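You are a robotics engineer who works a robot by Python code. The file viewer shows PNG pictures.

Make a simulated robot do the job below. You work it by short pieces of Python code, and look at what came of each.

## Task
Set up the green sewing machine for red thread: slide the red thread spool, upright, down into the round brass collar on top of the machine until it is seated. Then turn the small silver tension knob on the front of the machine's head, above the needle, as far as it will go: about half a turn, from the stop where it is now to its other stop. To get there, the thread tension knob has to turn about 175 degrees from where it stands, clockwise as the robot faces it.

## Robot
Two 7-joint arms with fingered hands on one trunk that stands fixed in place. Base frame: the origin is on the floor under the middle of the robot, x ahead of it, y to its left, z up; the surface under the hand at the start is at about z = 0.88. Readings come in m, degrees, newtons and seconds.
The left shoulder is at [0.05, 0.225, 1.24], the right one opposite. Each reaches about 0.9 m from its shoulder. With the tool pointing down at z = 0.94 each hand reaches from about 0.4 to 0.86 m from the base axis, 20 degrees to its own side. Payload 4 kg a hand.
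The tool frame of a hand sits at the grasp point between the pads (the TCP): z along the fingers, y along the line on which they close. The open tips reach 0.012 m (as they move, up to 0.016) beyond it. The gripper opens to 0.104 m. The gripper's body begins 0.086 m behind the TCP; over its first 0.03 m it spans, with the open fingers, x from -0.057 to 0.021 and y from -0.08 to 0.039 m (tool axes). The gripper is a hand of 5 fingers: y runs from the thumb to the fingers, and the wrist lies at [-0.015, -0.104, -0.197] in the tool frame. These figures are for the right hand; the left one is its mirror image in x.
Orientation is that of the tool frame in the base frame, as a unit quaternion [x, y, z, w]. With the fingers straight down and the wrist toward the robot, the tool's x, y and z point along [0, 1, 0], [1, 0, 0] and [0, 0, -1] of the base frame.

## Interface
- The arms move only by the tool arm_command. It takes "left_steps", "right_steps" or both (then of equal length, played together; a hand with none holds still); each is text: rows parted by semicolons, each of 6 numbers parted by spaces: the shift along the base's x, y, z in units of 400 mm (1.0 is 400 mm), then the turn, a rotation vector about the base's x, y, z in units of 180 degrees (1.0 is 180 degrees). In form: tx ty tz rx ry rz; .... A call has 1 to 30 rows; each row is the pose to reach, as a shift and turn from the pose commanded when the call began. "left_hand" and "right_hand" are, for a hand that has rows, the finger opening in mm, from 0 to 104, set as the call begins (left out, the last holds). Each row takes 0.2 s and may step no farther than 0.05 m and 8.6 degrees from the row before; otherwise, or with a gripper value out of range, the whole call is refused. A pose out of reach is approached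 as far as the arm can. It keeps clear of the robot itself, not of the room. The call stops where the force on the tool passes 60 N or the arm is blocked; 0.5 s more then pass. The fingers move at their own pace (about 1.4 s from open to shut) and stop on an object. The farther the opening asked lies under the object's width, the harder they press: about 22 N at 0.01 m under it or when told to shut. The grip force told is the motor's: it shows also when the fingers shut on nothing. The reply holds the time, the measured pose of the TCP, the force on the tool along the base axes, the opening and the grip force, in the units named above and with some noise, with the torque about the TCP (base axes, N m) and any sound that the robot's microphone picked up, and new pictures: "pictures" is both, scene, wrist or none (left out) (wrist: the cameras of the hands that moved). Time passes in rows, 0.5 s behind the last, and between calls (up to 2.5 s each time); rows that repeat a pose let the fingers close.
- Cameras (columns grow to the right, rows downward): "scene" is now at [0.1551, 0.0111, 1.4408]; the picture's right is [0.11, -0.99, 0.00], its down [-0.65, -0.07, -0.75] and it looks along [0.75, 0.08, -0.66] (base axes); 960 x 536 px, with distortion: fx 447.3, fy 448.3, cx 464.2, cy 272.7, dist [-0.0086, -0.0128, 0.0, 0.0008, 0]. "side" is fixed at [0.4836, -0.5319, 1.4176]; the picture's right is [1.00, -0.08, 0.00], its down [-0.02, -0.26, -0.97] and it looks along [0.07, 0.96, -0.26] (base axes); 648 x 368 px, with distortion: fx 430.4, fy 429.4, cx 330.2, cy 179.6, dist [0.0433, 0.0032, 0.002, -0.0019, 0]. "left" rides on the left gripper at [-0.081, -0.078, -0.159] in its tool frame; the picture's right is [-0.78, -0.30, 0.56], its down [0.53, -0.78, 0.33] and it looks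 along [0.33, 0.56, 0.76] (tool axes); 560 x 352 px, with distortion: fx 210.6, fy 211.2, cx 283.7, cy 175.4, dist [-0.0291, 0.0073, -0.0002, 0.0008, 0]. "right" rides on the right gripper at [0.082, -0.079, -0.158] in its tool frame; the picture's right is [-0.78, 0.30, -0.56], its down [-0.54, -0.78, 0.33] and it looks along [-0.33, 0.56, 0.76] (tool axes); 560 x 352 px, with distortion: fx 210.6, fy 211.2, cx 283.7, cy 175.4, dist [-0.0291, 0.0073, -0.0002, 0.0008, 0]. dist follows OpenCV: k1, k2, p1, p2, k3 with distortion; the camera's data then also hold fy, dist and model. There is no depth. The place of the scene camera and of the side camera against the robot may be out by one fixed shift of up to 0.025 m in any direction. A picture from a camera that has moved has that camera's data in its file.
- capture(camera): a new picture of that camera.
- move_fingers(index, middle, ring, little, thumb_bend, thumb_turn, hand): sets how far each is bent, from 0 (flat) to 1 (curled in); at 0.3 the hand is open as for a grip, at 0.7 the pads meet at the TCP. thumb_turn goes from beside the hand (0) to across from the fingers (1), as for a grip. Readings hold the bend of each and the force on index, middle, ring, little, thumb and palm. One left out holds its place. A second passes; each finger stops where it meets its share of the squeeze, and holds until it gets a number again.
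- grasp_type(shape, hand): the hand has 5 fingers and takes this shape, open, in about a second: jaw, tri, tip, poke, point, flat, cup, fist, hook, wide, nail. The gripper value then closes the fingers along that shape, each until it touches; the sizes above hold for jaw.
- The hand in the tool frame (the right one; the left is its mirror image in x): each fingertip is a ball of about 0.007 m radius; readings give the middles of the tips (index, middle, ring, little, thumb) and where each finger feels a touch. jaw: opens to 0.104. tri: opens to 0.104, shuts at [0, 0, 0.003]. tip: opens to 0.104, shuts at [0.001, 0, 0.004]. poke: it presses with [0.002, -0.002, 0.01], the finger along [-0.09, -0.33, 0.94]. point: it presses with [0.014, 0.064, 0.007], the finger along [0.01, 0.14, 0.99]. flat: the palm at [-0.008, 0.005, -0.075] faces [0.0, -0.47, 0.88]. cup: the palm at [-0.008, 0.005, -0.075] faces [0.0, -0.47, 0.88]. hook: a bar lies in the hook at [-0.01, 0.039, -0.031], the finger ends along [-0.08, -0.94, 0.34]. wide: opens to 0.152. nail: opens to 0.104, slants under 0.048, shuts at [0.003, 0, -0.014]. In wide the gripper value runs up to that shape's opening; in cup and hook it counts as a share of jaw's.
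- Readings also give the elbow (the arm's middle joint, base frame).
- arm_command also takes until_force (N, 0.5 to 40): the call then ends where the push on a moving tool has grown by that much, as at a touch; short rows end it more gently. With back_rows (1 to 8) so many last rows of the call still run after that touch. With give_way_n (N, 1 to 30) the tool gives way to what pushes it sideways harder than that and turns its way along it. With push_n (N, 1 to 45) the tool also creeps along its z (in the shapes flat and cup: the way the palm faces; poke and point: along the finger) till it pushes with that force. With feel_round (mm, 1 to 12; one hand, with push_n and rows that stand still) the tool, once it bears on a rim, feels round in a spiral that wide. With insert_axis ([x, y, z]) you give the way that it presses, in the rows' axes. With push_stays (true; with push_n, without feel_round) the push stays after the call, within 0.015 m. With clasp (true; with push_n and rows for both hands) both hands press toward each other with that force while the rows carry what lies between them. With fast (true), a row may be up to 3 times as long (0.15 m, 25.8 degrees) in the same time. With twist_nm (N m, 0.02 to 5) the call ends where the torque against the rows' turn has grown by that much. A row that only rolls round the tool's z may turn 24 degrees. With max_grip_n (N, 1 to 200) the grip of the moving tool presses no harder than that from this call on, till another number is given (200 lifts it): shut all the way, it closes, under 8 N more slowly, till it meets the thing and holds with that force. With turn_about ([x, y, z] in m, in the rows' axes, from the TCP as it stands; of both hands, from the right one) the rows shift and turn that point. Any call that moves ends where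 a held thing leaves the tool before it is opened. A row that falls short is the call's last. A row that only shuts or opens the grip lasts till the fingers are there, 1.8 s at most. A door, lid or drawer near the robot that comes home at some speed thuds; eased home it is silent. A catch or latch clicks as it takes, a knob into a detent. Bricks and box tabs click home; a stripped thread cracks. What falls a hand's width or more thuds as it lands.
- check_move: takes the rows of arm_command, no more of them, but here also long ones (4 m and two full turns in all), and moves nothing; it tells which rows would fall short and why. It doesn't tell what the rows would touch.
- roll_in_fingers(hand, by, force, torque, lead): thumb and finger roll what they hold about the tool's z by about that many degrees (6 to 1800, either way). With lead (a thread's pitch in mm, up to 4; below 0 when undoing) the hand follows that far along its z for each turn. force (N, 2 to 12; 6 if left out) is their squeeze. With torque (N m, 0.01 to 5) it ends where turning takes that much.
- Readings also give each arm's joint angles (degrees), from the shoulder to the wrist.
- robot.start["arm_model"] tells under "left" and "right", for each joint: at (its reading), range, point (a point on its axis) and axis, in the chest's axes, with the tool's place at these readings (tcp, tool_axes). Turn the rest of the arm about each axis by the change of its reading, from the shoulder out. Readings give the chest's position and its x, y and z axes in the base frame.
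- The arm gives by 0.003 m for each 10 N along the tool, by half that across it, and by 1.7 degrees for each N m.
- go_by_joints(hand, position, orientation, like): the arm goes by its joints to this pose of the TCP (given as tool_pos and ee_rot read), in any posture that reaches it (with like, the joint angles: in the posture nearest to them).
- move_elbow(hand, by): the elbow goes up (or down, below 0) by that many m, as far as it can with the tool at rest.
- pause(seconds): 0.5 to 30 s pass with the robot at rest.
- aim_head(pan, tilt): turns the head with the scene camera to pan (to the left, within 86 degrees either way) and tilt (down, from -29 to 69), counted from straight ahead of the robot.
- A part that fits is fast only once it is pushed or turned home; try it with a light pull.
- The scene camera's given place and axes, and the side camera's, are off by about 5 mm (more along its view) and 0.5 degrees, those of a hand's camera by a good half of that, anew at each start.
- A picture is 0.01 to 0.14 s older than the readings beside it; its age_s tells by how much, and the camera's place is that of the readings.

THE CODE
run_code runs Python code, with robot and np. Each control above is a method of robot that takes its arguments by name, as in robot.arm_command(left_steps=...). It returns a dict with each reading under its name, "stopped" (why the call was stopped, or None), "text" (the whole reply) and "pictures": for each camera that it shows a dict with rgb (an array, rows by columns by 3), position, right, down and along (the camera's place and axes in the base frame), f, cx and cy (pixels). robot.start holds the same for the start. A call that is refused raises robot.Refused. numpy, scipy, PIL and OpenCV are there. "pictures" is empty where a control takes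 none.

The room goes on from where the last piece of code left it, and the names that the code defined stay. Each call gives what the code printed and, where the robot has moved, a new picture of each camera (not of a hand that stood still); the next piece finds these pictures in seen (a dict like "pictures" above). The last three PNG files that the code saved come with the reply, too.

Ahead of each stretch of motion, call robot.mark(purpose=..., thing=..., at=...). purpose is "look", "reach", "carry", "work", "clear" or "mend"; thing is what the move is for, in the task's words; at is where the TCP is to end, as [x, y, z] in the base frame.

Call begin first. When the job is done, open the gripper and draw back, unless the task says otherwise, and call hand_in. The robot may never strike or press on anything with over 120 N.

Request:
begin()

```text
The code runs in /workdir/runs/start0.
t: 0.0
left_tool_pos: [0.4645, 0.4211, 1.3522]
left_ee_rot: [0.56, 0.829, 0.0, 0.0]
left_force: [0.3, 0.0, -0.2]
left_moment: [-0.03, 0.02, 0.0]
left_grip_width: 0.1036
left_gripper_force: 0.0
left_shape: jaw
left_bend: [0.3, 0.3, 0.3, 0.3, 0.3, 0.97]
left_finger forces: [0.0, 0.0, 0.0, 0.0, 0.0, 0.0]
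left_fingertips: [[-0.0052, 0.0583, 0.0027], [0.0108, 0.0595, 0.0042], [0.0281, 0.0598, 0.0002], [0.0431, 0.0571, -0.0191], [-0.0002, -0.0588, 0.0021]]
left_joint angles: [-5.5, 119.7, 36.8, 99.5, 99.3, -85.3, 45.8]
left_elbow: [0.0856, 0.5254, 1.4237]
right_tool_pos: [0.4904, 0.0002, 1.3649]
right_ee_rot: [0.561, 0.828, 0.001, 0.0]
right_force: [-0.5, -0.6, 0.4]
right_moment: [-0.01, -0.01, -0.01]
right_grip_width: 0.1036
right_gripper_force: 0.0
right_shape: jaw
right_bend: [0.3, 0.3, 0.3, 0.3, 0.3, 0.97]
right_finger forces: [0.0, 0.0, 0.0, 0.0, 0.1, 0.1]
right_fingertips: [[0.0059, 0.058, 0.0035], [-0.0111, 0.0594, 0.0035], [-0.0276, 0.0589, 0.0002], [-0.0427, 0.0573, -0.0185], [0.0001, -0.0592, 0.0021]]
right_joint angles: [119.4, 22.1, -71.9, 91.1, 89.9, -94.0, 50.7]
right_elbow: [0.3338, -0.3391, 1.4074]
chest position: [0.0005, -0.0003, 1.2396]
chest axes: [[1.0, 0.0, 0.0], [0.0, 1.0, 0.0], [0.0, 0.0, 1.0]]
head pan, tilt: [6.0, 41.2]
at 0 s; pictures: scene, right, left, side
```

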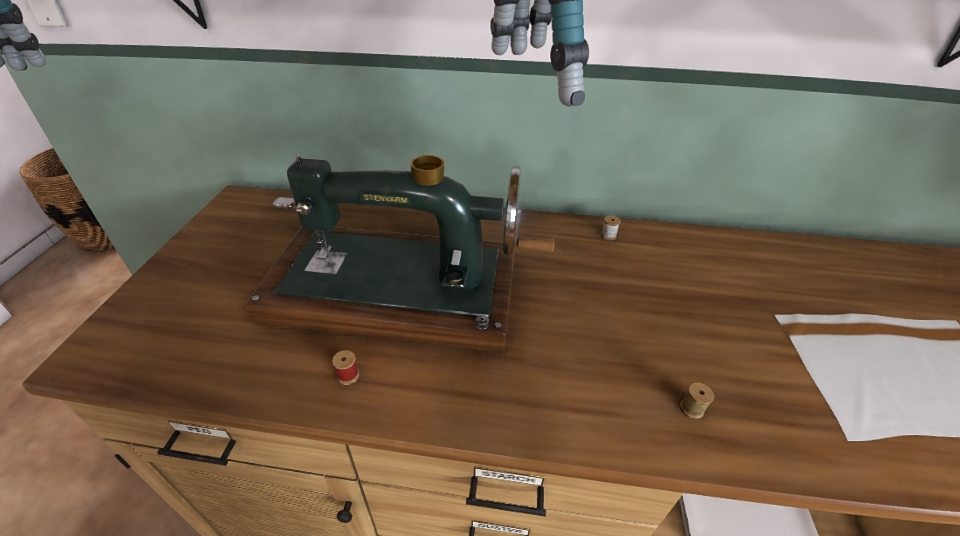

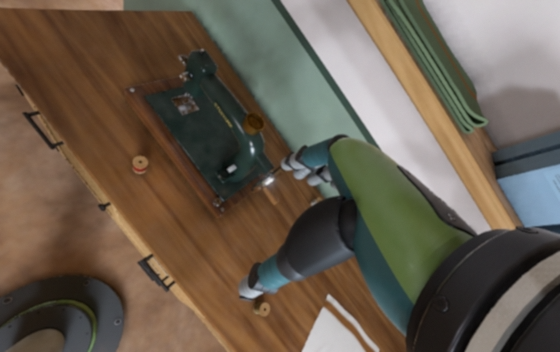

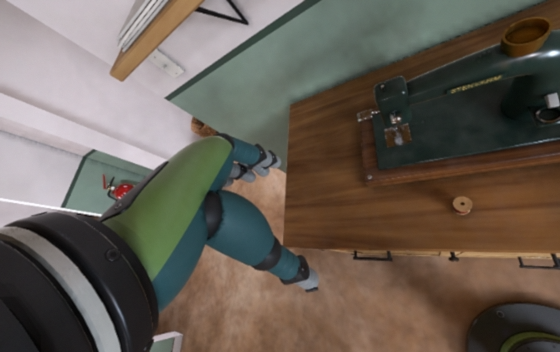

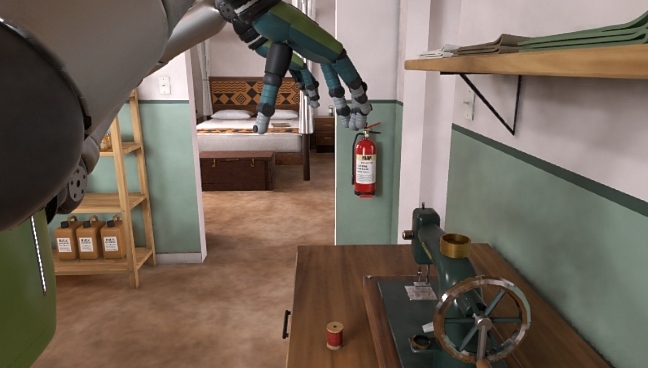

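```python
import cv2, pickle
from PIL import Image
S=robot.start
print(S.keys())
for k,v in S['pictures'].items():
    print(k,{a:(b if a!='rgb' else b.shape) for a,b in v.items()})
print(S['arm_model'])
def crop(p,x0,y0,x1,y1,s,name):
    im=p['rgb'][y0:y1,x0:x1]
    im=cv2.resize(im,None,fx=s,fy=s,interpolation=cv2.INTER_CUBIC)
    Image.fromarray(im).save(name)
P0=S['pictures']
crop(P0['scene'],240,130,580,400,4,'a.png')
crop(P0['side'],290,180,560,368,5,'b.png')
crop(P0['left'],330,0,560,240,5,'c.png')
```

```text
dict_keys(['stopped', 'text', 't', 'left_tool_pos', 'left_ee_rot', 'left_force', 'left_moment', 'left_grip_width', 'left_gripper_force', 'left_shape', 'left_bend', 'left_finger forces', 'left_fingertips', 'left_joint angles', 'left_elbow', 'right_tool_pos', 'right_ee_rot', 'right_force', 'right_moment', 'right_grip_width', 'right_gripper_force', 'right_shape', 'right_bend', 'right_finger forces', 'right_fingertips', 'right_joint angles', 'right_elbow', 'chest position', 'chest axes', 'head pan, tilt', 'pictures', 'arm_model'])
scene {'position': array([0.1551, 0.0111, 1.4408]), 'right': array([ 0.1054, -0.9944,  0.    ]), 'down': array([-0.6545, -0.0693, -0.7529]), 'along': array([ 0.7487,  0.0793, -0.6581]), 'f': 447.3, 'cx': 464.2, 'cy': 272.7, 'fy': 448.3, 'dist': array([-0.0086, -0.0128,  0.    ,  0.0008,  0.    ]), 'model': 'radial', 'age_s': 0.101, 'rgb': (536, 960, 3)}
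right {'position': array([0.3868, 0.0464, 1.5225]), 'right': array([ 0.5635, -0.6112,  0.5558]), 'down': array([-0.5229, -0.7847, -0.3329]), 'along': array([ 0.6396, -0.103 , -0.7618]), 'f': 210.6, 'cx': 283.7, 'cy': 175.4, 'fy': 211.2, 'dist': array([-0.0291,  0.0073, -0.0002,  0.0008,  0.    ]), 'model': 'radial', 'age_s': 0.088, 'rgb': (352, 560, 3)}
left {'position': array([0.4208, 0.3166, 1.5121]), 'right': array([ 0.0155, -0.8312, -0.5556]), 'down': array([-0.9199,  0.2059, -0.3337]), 'along': array([ 0.3918,  0.5163, -0.7615]), 'f': 210.6, 'cx': 283.7, 'cy': 175.4, 'fy': 211.2, 'dist': array([-0.0291,  0.0073, -0.0002,  0.0008,  0.    ]), 'model': 'radial', 'age_s': 0.09, 'rgb': (352, 560, 3)}
side {'position': array([ 0.4836, -0.5319,  1.4176]), 'right': array([ 0.997 , -0.0773,  0.    ]), 'down': array([-0.0201, -0.2598, -0.9655]), 'along': array([ 0.0746,  0.9626, -0.2606]), 'f': 430.4, 'cx': 330.2, 'cy': 179.6, 'fy': 429.4, 'dist': array([ 0.0433,  0.0032,  0.002 , -0.0019,  0.    ]), 'model': 'radial', 'age_s': 0.101, 'rgb': (368, 648, 3)}
{'left': {'at': [-5.52, 119.71, 36.81, 99.51, 99.29, -85.3, 45.77], 'range': [[-66.0, 170.0], [-23.0, 147.0], [-147.0, 147.0], [2.0, 144.0], [-164.0, 164.0], [-115.0, 115.0], [-172.0, 172.0]], 'point': [[0.05, 0.155, 0.0], [0.05, 0.225, 0.0], [0.055, 0.3162, 0.0518], [0.0836, 0.5231, 0.1815], [0.1747, 0.4931, 0.23], [0.3604, 0.3952, 0.3093], [0.3911, 0.4076, 0.2654]], 'axis': [[0.0, -1.0, 0.0], [0.9954, 0.0, -0.0962], [-0.0477, -0.8686, -0.4933], [0.5295, 0.3968, -0.7498], [-0.8274, 0.4364, -0.3534], [-0.27, -0.861, -0.431], [-0.5585, -0.2246, 0.7985]], 'slides': [False, False, False, False, False, False, False], 'tcp': [0.463, 0.4202, 0.1121], 'tool_axes': [[-0.3737, 0.9275, -0.0005], [0.9275, 0.3737, 0.0002], [0.0004, -0.0004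, -1.0]]}, 'right': {'at': [119.44, 22.08, -71.9, 91.14, 89.95, -94.02, 50.72], 'range': [[-66.0, 170.0], [-23.0, 147.0], [-147.0, 147.0], [2.0, 144.0], [-164.0, 164.0], [-115.0, 115.0], [-172.0, 172.0]], 'point': [[0.05, -0.155, 0.0], [0.05, -0.225, 0.0], [0.1347, -0.2645, 0.0478], [0.3356, -0.3389, 0.1683], [0.3669, -0.2523, 0.2238], [0.3988, -0.053, 0.3218], [0.4295, -0.0407, 0.2779]], 'axis': [[0.0, -1.0, 0.0], [0.4915, 0.0, -0.8709], [0.807, -0.3759, 0.4555], [-0.5689, -0.2879, 0.7704], [0.1423, 0.8882, 0.437], [0.8095, -0.3585, 0.465], [0.5582, 0.2246, -0.7987]], 'slides': [False, False, False, False, False, False, False], 'tcp': [0.4901, 0.0, 0.1246], 'tool_axes': [[-0.3716, 0.9284, 0.0013], [0.9284, 0.3716, -0.0001], [-0.0006, 0.0011, -1.0]]}}
at 0 s; pictures: a.png, b.png, c.png
```

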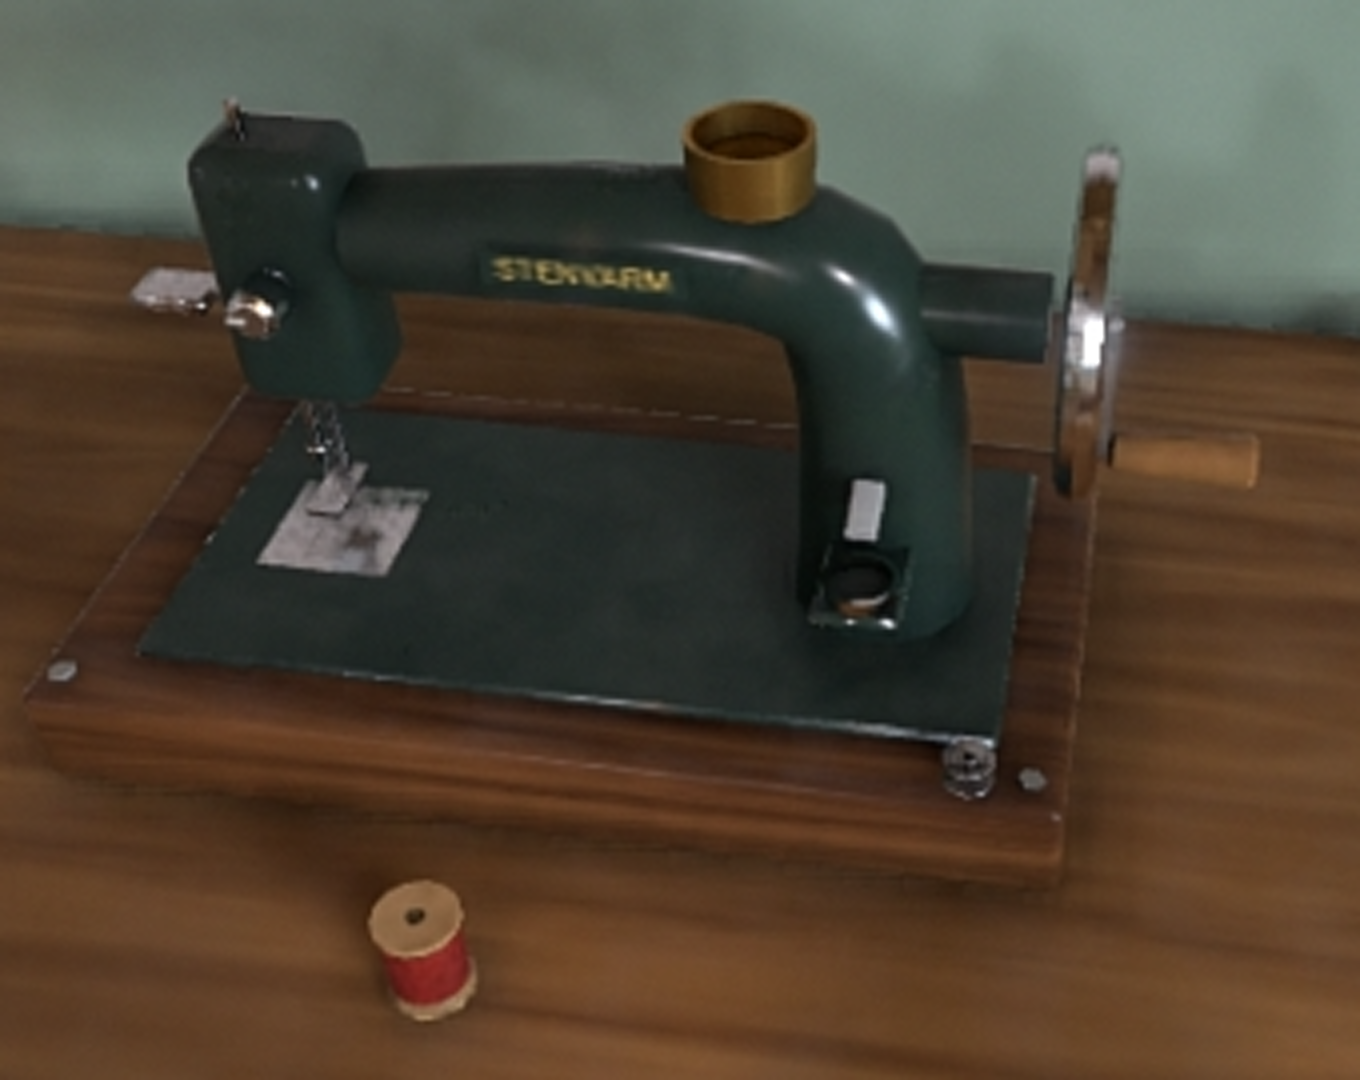

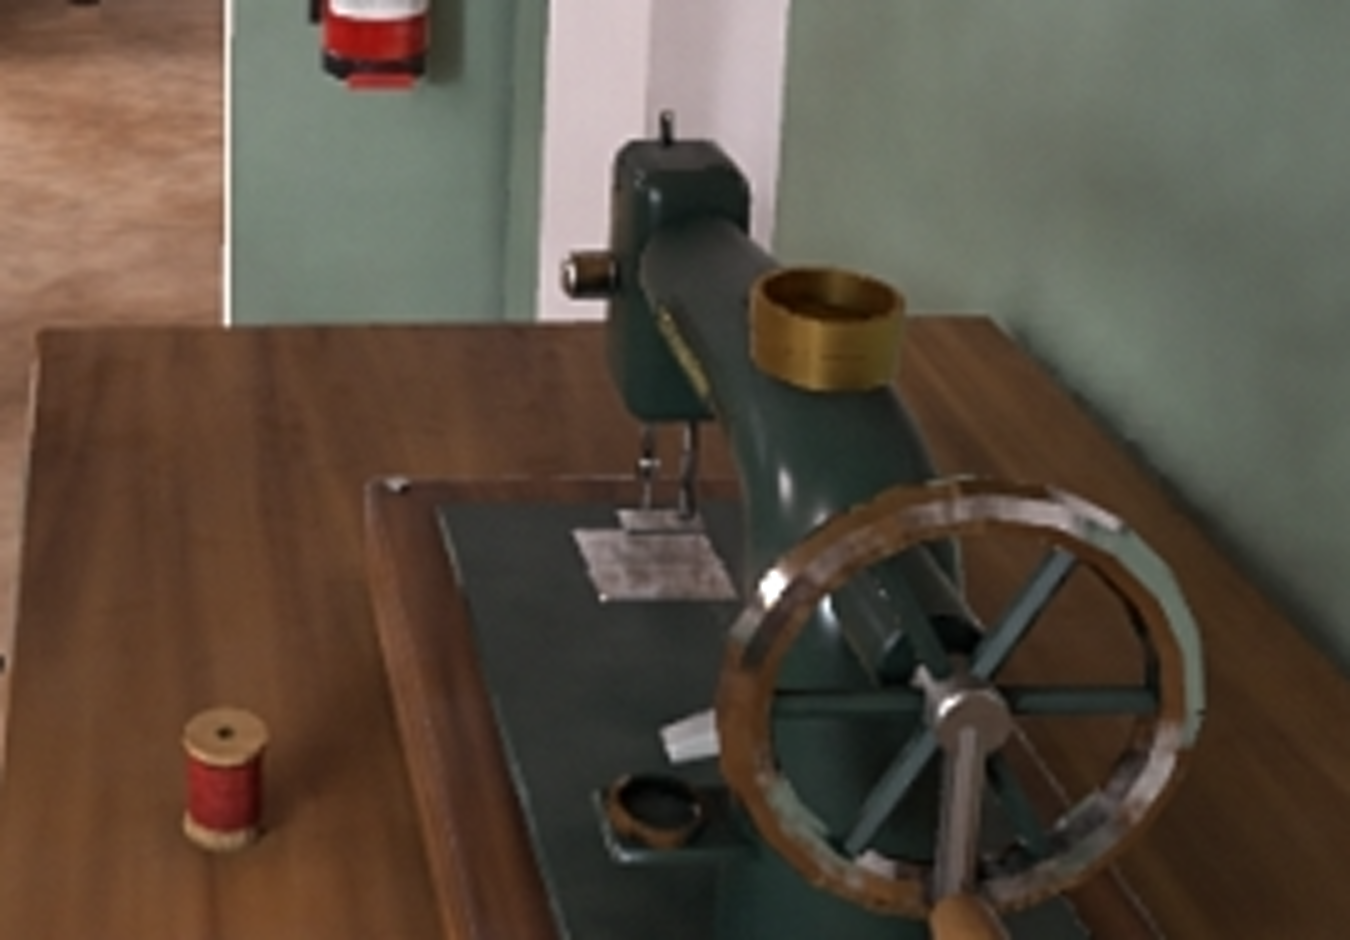

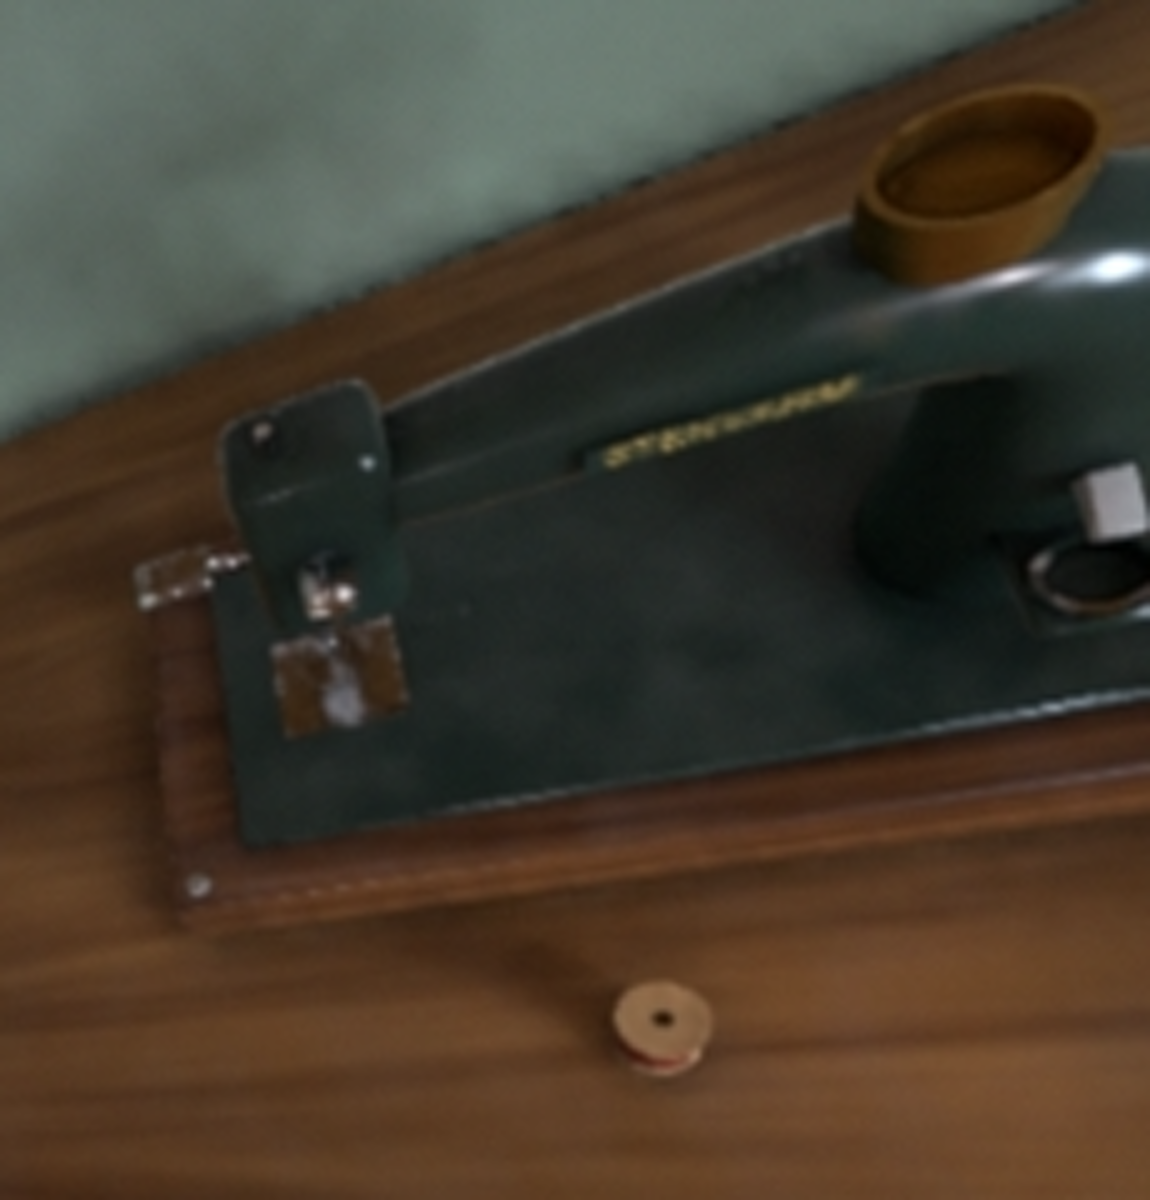

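```python
from scipy.spatial.transform import Rotation as Rot
from scipy.optimize import least_squares
def Kof(p): return np.array([[p['f'],0,p['cx']],[0,p.get('fy',p['f']),p['cy']],[0,0,1.]])
def Rof(p):
    M=np.array([p['right'],p['down'],p['along']],float)
    U,_,Vt=np.linalg.svd(M); return U@Vt
def ray(p,u,v):
    x=cv2.undistortPoints(np.array([[[u,v]]],float),Kof(p),np.array(p['dist'],float))[0,0]
    d=Rof(p).T@np.array([x[0],x[1],1]); return np.array(p['position'],float),d/np.linalg.norm(d)
def proj(p,X):
    X=np.atleast_2d(X).astype(float)
    Y=(X-p['position'])@Rof(p).T
    return cv2.projectPoints(Y,np.zeros(3),np.zeros(3),Kof(p),np.array(p['dist'],float))[0][:,0]
def tri(obs):
    A=np.zeros((3,3));b=np.zeros(3)
    for p,u,v in obs:
        o,d=ray(p,u,v);M=np.eye(3)-np.outer(d,d);A+=M;b+=M@o
    X=np.linalg.solve(A,b)
    return X,[np.round(proj(p,X)[0]-[u,v],1) for p,u,v in obs]
def onz(p,u,v,z):
    o,d=ray(p,u,v);return o+d*(z-o[2])/d[2]
def avg(cam,n=6):
    ps=[robot.capture(camera=cam)['pictures'][cam] for i in range(n)]
    p=dict(ps[-1]);p['rgb']=np.mean([q['rgb'] for q in ps],0).round().astype(np.uint8)
    for k in ['position','right','down','along']: p[k]=np.mean([q[k] for q in ps],0)
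    return p
def tile(p,cx,cy,r,s,gain=1.0,pts=None):
    x0,y0=int(round(cx-r)),int(round(cy-r))
    M=np.array([[s,0,-x0*s+(s-1)/2],[0,s,-y0*s+(s-1)/2]],float)
    im=cv2.warpAffine(p['rgb'],M,(2*r*s,2*r*s),flags=cv2.INTER_CUBIC)
    if gain!=1: im=(255*(im/255.)**(1/gain)).astype(np.uint8)
    im=np.ascontiguousarray(im)
    step=5 if r<=25 else 10
    for x in range((x0//step+1)*step,x0+2*r,step):
        X=int((x-x0)*s+(s-1)/2);cv2.line(im,(X,0),(X,7),(255,255,0),1);cv2.putText(im,str(x),(X-12,18),0,0.35,(255,255,0),1)
    for y in range((y0//step+1)*step,y0+2*r,step):
        Y=int((y-y0)*s+(s-1)/2);cv2.line(im,(0,Y),(7,Y),(255,255,0),1);cv2.putText(im,str(y),(9,Y+4),0,0.35,(255,255,0),1)
    if pts is not None:
        for u,v in pts:
            cv2.circle(im,(int(round((u-x0)*s+(s-1)/2)),int(round((v-y0)*s+(s-1)/2))),1,(0,255,255),-1)
    return im
def save(ims,name,cols=2):
    while len(ims)%cols: ims.append(np.zeros_like(ims[0]))
    Image.fromarray(np.vstack([np.hstack(ims[i:i+cols]) for i in range(0,len(ims),cols)])).save(name)
A0={c:avg(c) for c in ['scene','side','left','right']}
save([tile(A0['scene'],345,367,25,12),tile(A0['side'],335,335,25,12),tile(A0['left'],462,205,25,12),tile(A0['right'],140,165,25,12)],'a.png')
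save([tile(A0['scene'],428,170,25,12,1.3),tile(A0['side'],455,245,25,12,1.3),tile(A0['left'],527,37,25,12,1.3),tile(A0['right'],254,123,25,12,1.3)],'b.png')
save([tile(A0['scene'],303,207,25,12,1.3),tile(A0['side'],410,232,25,12,1.3),tile(A0['left'],395,117,25,12,1.3),tile(A0['right'],188,72,25,12,1.3)],'c.png')
```

```text
at 0 s; pictures: a.png, b.png, c.png
```

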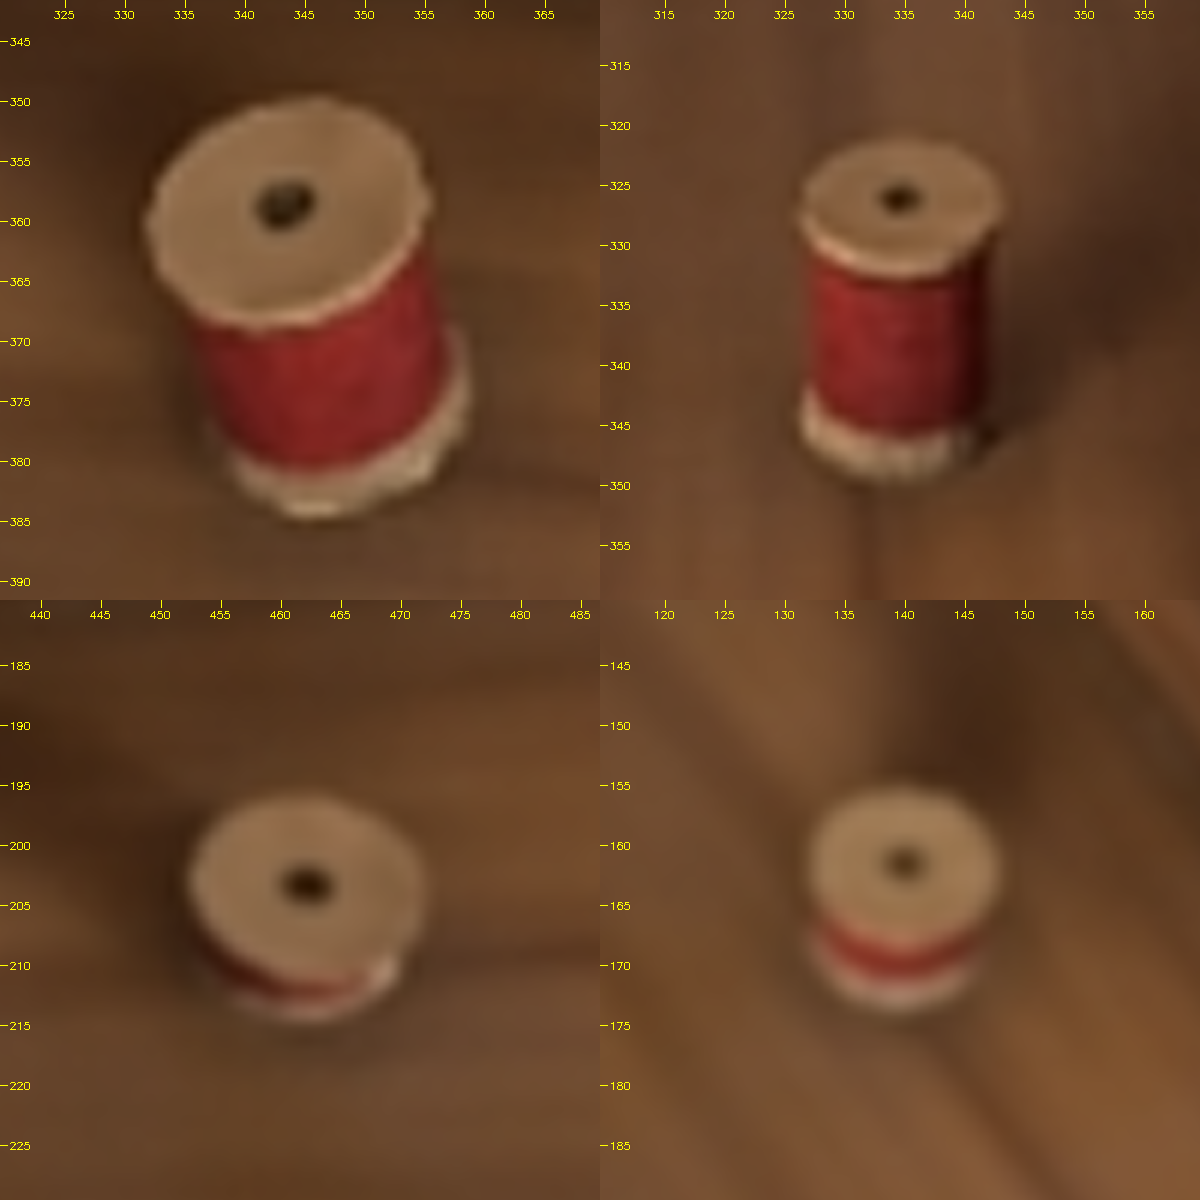

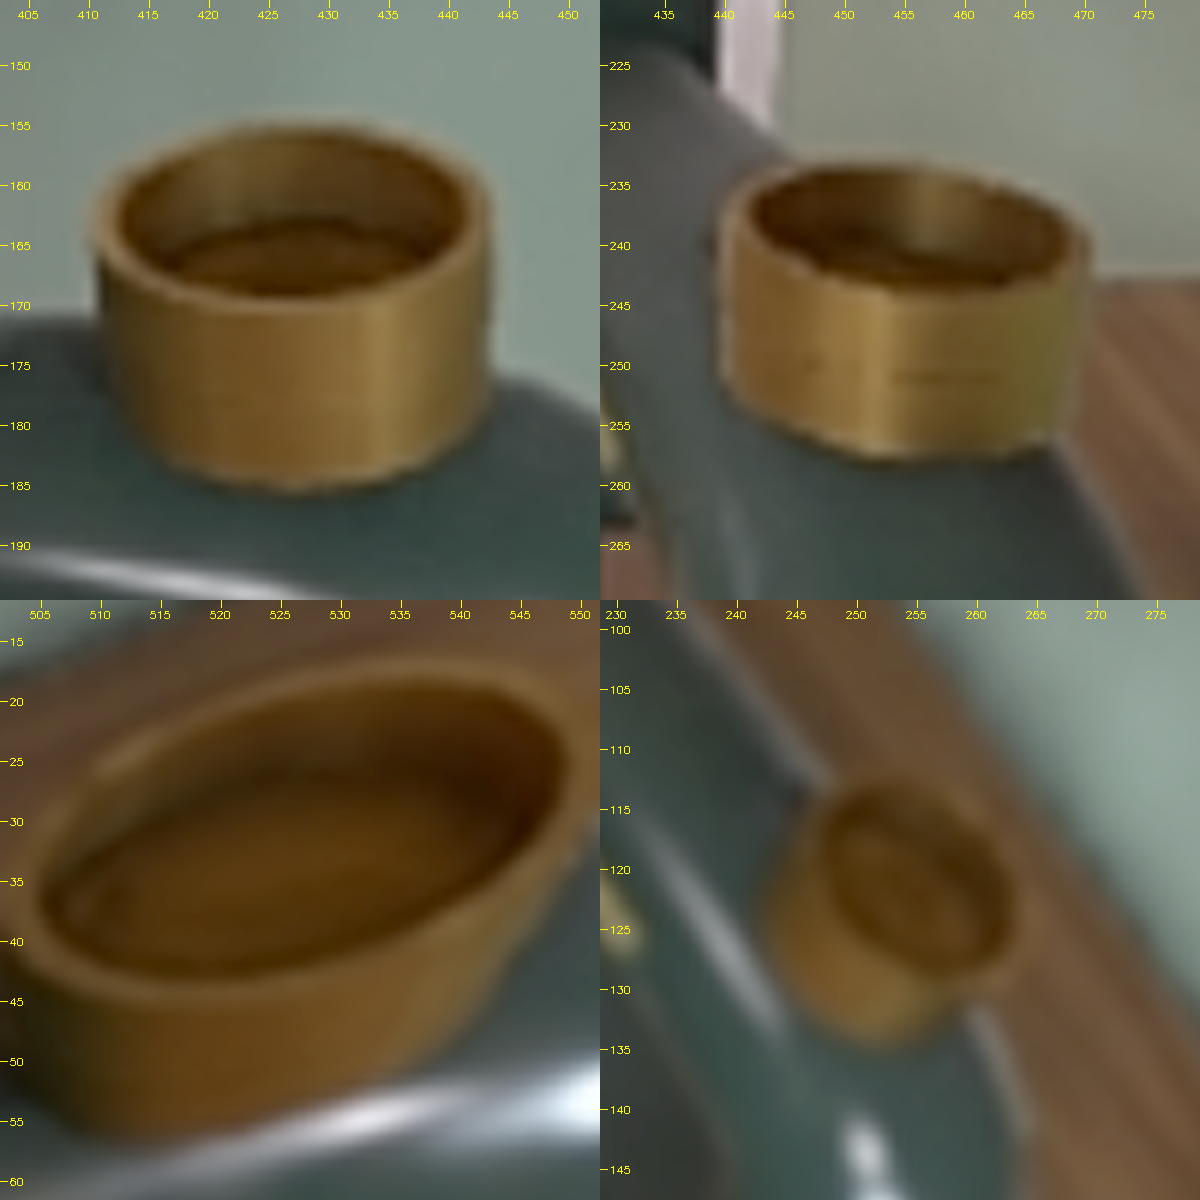

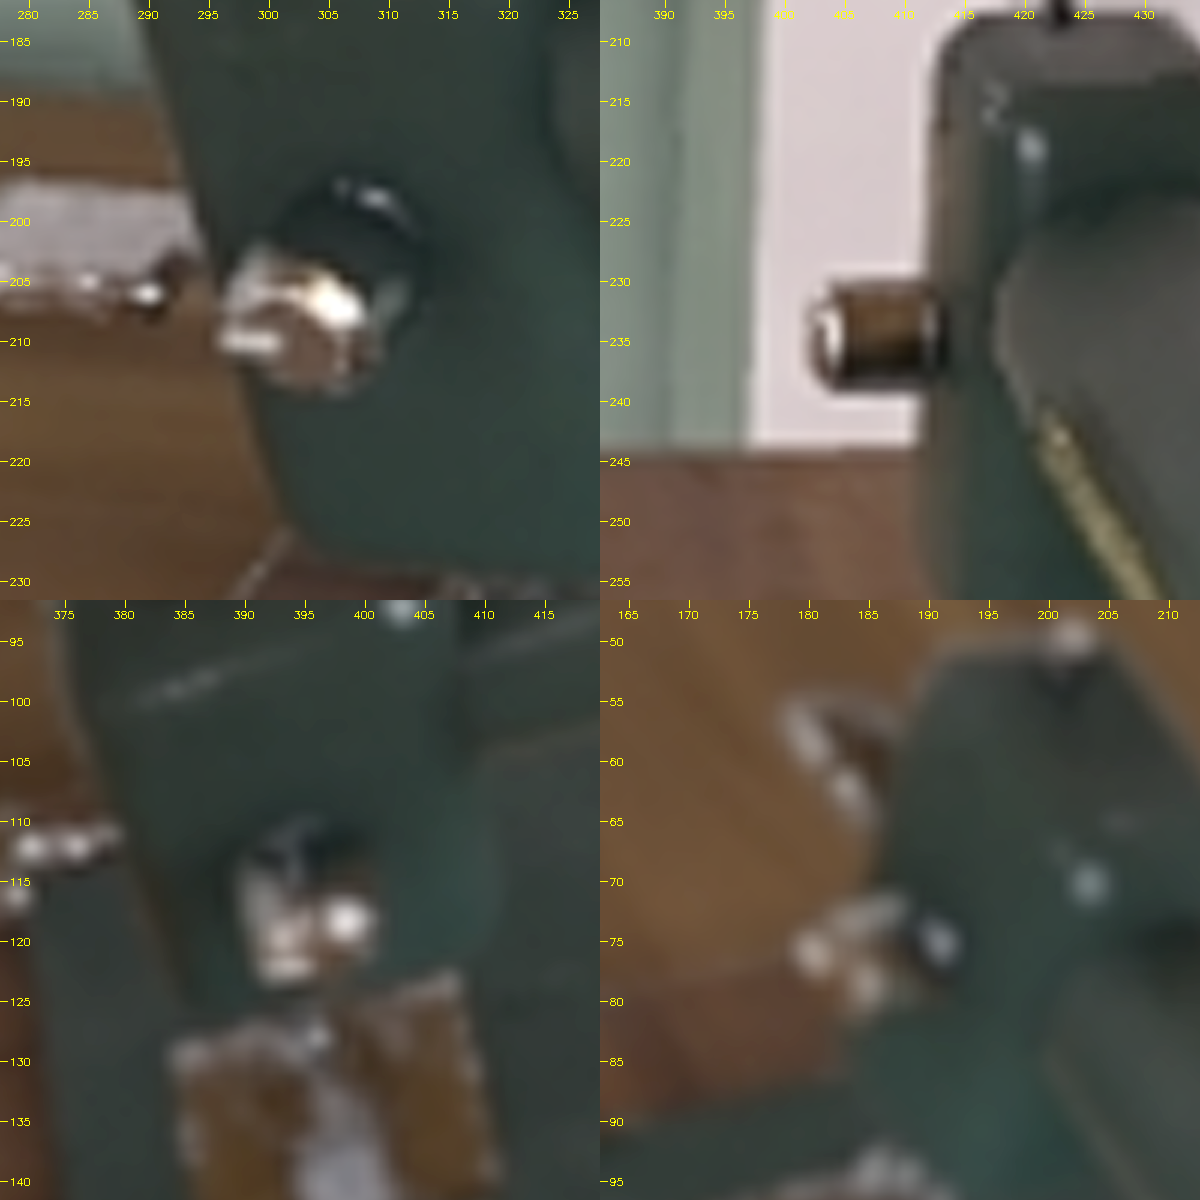

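```python
F={
'spool':{'scene':(343.4,358.7),'side':(334.6,326.1),'left':(462.2,203.3),'right':(140.0,161.5)},
'collar':{'scene':(427.0,162.3),'side':(455.2,238.4),'left':(526.0,30.6),'right':(254.9,121.0)},
'knob':{'scene':(302.0,209.5),'side':(403.0,234.6),'left':(395.7,121.2),'right':(182.6,77.6)},
}
for n,o in F.items():
    print(n,tri([(A0[c],*o[c]) for c in o]))
    print('  fixed',tri([(A0[c],*o[c]) for c in ['scene','side']]))
    print('  hands',tri([(A0[c],*o[c]) for c in ['left','right']]))
save([tile(A0['scene'],290,270,50,6,1.3),tile(A0['side'],400,280,50,6,1.3),tile(A0['left'],390,140,50,6,1.3),tile(A0['right'],165,90,50,6,1.3)],'a.png')
def tipsW(r,h):
    R=Rot.from_quat(r[h+'_ee_rot']).as_matrix()
    return np.array(r[h+'_fingertips'])@R.T+np.array(r[h+'_tool_pos'])
tr=tipsW(S,'right');tl=tipsW(S,'left')
save([tile(A0['scene'],540,60,60,5,1.3,proj(A0['scene'],tr)),tile(A0['side'],315,100,60,5,1.3,proj(A0['side'],np.vstack([tr,tl]))),tile(A0['left'],285,225,75,4,1.3,proj(A0['left'],tl)),tile(A0['right'],280,230,75,4,1.3,proj(A0['right'],tr))],'b.png')
save([tile(A0['scene'],485,300,50,6,1.3),tile(A0['scene'],310,180,50,6,1.3),tile(A0['right'],240,190,50,6,1.3),tile(A0['right'],260,300,50,6,1.3)],'c.png')
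```

```text
spool (array([0.55062404, 0.23979219, 0.90321143]), [array([-3.3,  1.1]), array([-1., -2.]), array([-2.1,  1.8]), array([5.5, 2.2])])
  fixed (array([0.55276084, 0.23524198, 0.90242091]), [array([0.2, 0.6]), array([ 0.3, -0.4])])
  hands (array([0.54086045, 0.24024685, 0.93710037]), [array([0.5, 2.7]), array([ 2.3, -1.1])])
collar (array([0.74814655, 0.13125757, 1.13441274]), [array([-1.7, -2.9]), array([ 0.4, -2.3]), array([-5.7,  7.8]), array([2.9, 3. ])])
  fixed (array([0.74672383, 0.12880929, 1.13096101]), [array([-0. , -0.2]), array([-0.1,  0.2])])
  hands (array([0.7309452 , 0.13587317, 1.15828716]), [array([0.2, 3.5]), array([ 1.6, -1.2])])
knob (array([0.71007471, 0.32876239, 1.06143216]), [array([-4.1, -1.3]), array([ 0.4, -1.9]), array([-1.5,  2.9]), array([4.1, 4.2])])
  fixed (array([0.70765318, 0.32124425, 1.06056153]), [array([0.1, 0.3]), array([ 0.1, -0.2])])
  hands (array([0.69217523, 0.32431956, 1.09118587]), [array([0.4, 1.9]), array([ 1.4, -0.9])])
at 0 s; pictures: a.png, b.png, c.png
```

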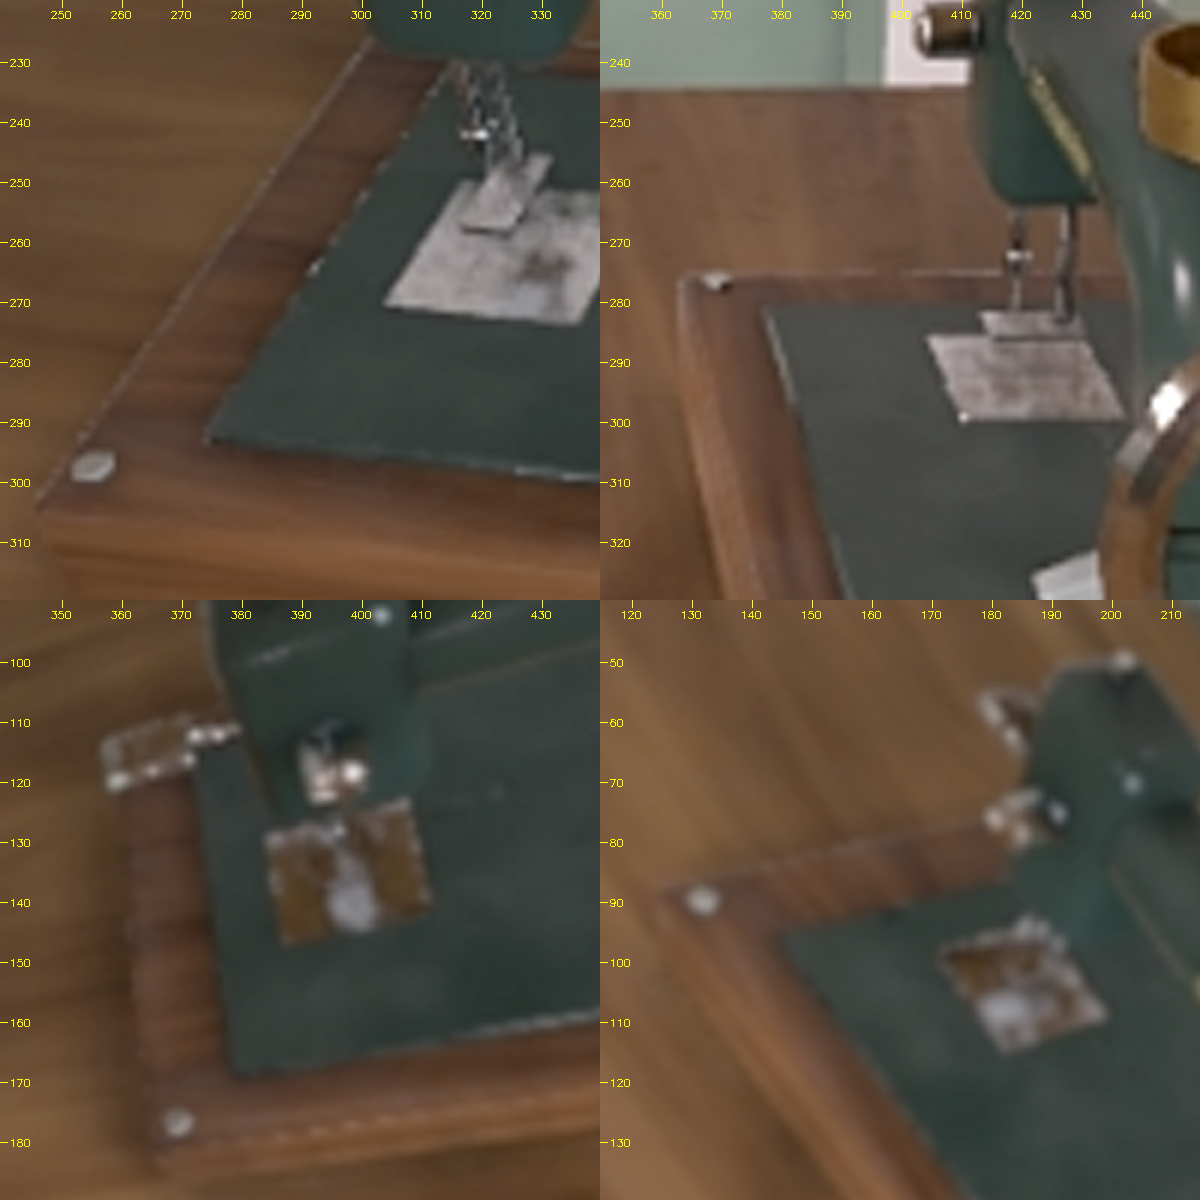

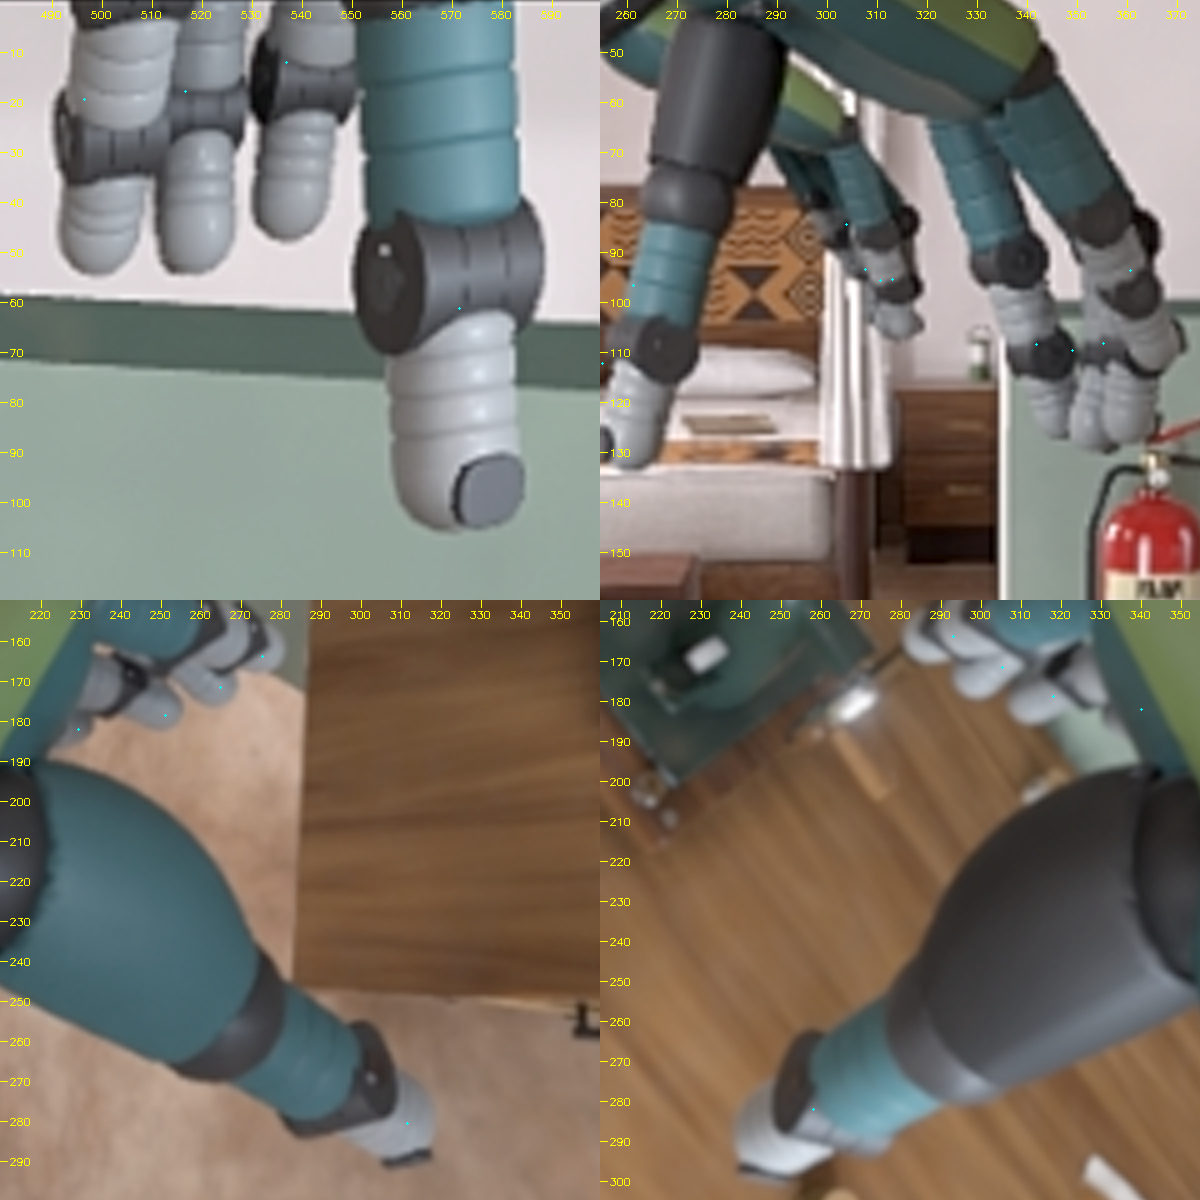

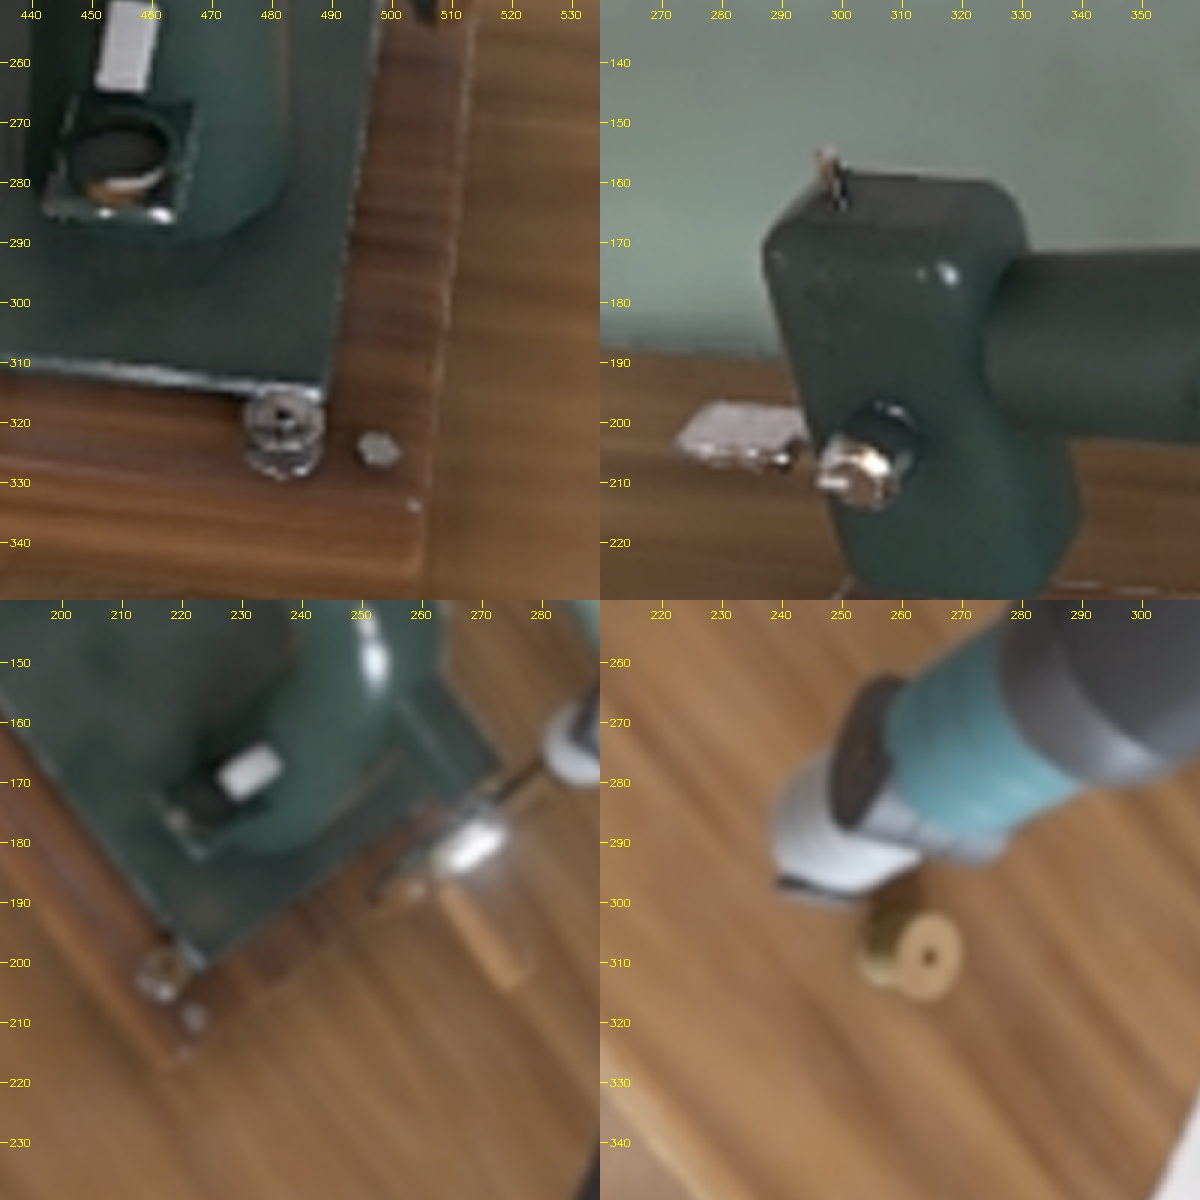

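```python
save([tile(A0['side'],355,115,25,12,1.0),tile(A0['side'],265,120,25,12,1.0),tile(A0['side'],310,98,25,12,1.0),tile(A0['scene'],25,50,25,12,1.0)],'a.png')
save([tile(A0['left'],257,168,30,10,1.0,proj(A0['left'],tl)),tile(A0['left'],305,278,30,10,1.0,proj(A0['left'],tl)),tile(A0['right'],308,168,30,10,1.0,proj(A0['right'],tr)),tile(A0['right'],255,283,30,10,1.0,proj(A0['right'],tr))],'b.png')
save([tile(A0['scene'],698,398,25,12),tile(A0['scene'],230,190,25,12),tile(A0['left'],385,90,25,12,1.3),tile(A0['side'],423,208,25,12,1.3)],'c.png')
print(proj(A0['scene'],tl),proj(A0['side'],tl),proj(A0['side'],tr))
```

```text
[[ 13.09719095  38.19702764]
 [ -4.96501221  42.14984524]
 [-28.56630476  40.11091015]
 [-61.33433287  20.1171639 ]
 [-71.22733766  84.87668189]] [[312.94292219  95.38986238]
 [310.52376381  95.59268045]
 [307.55087829  93.31485366]
 [303.73559665  84.39946366]
 [261.11104188  96.60351126]] [[341.84817942 108.47865789]
 [349.09744946 109.66108732]
 [355.22222569 108.23294787]
 [360.55099304  93.51072249]
 [254.9281453  112.24000766]]
at 0 s; pictures: a.png, b.png, c.png
```

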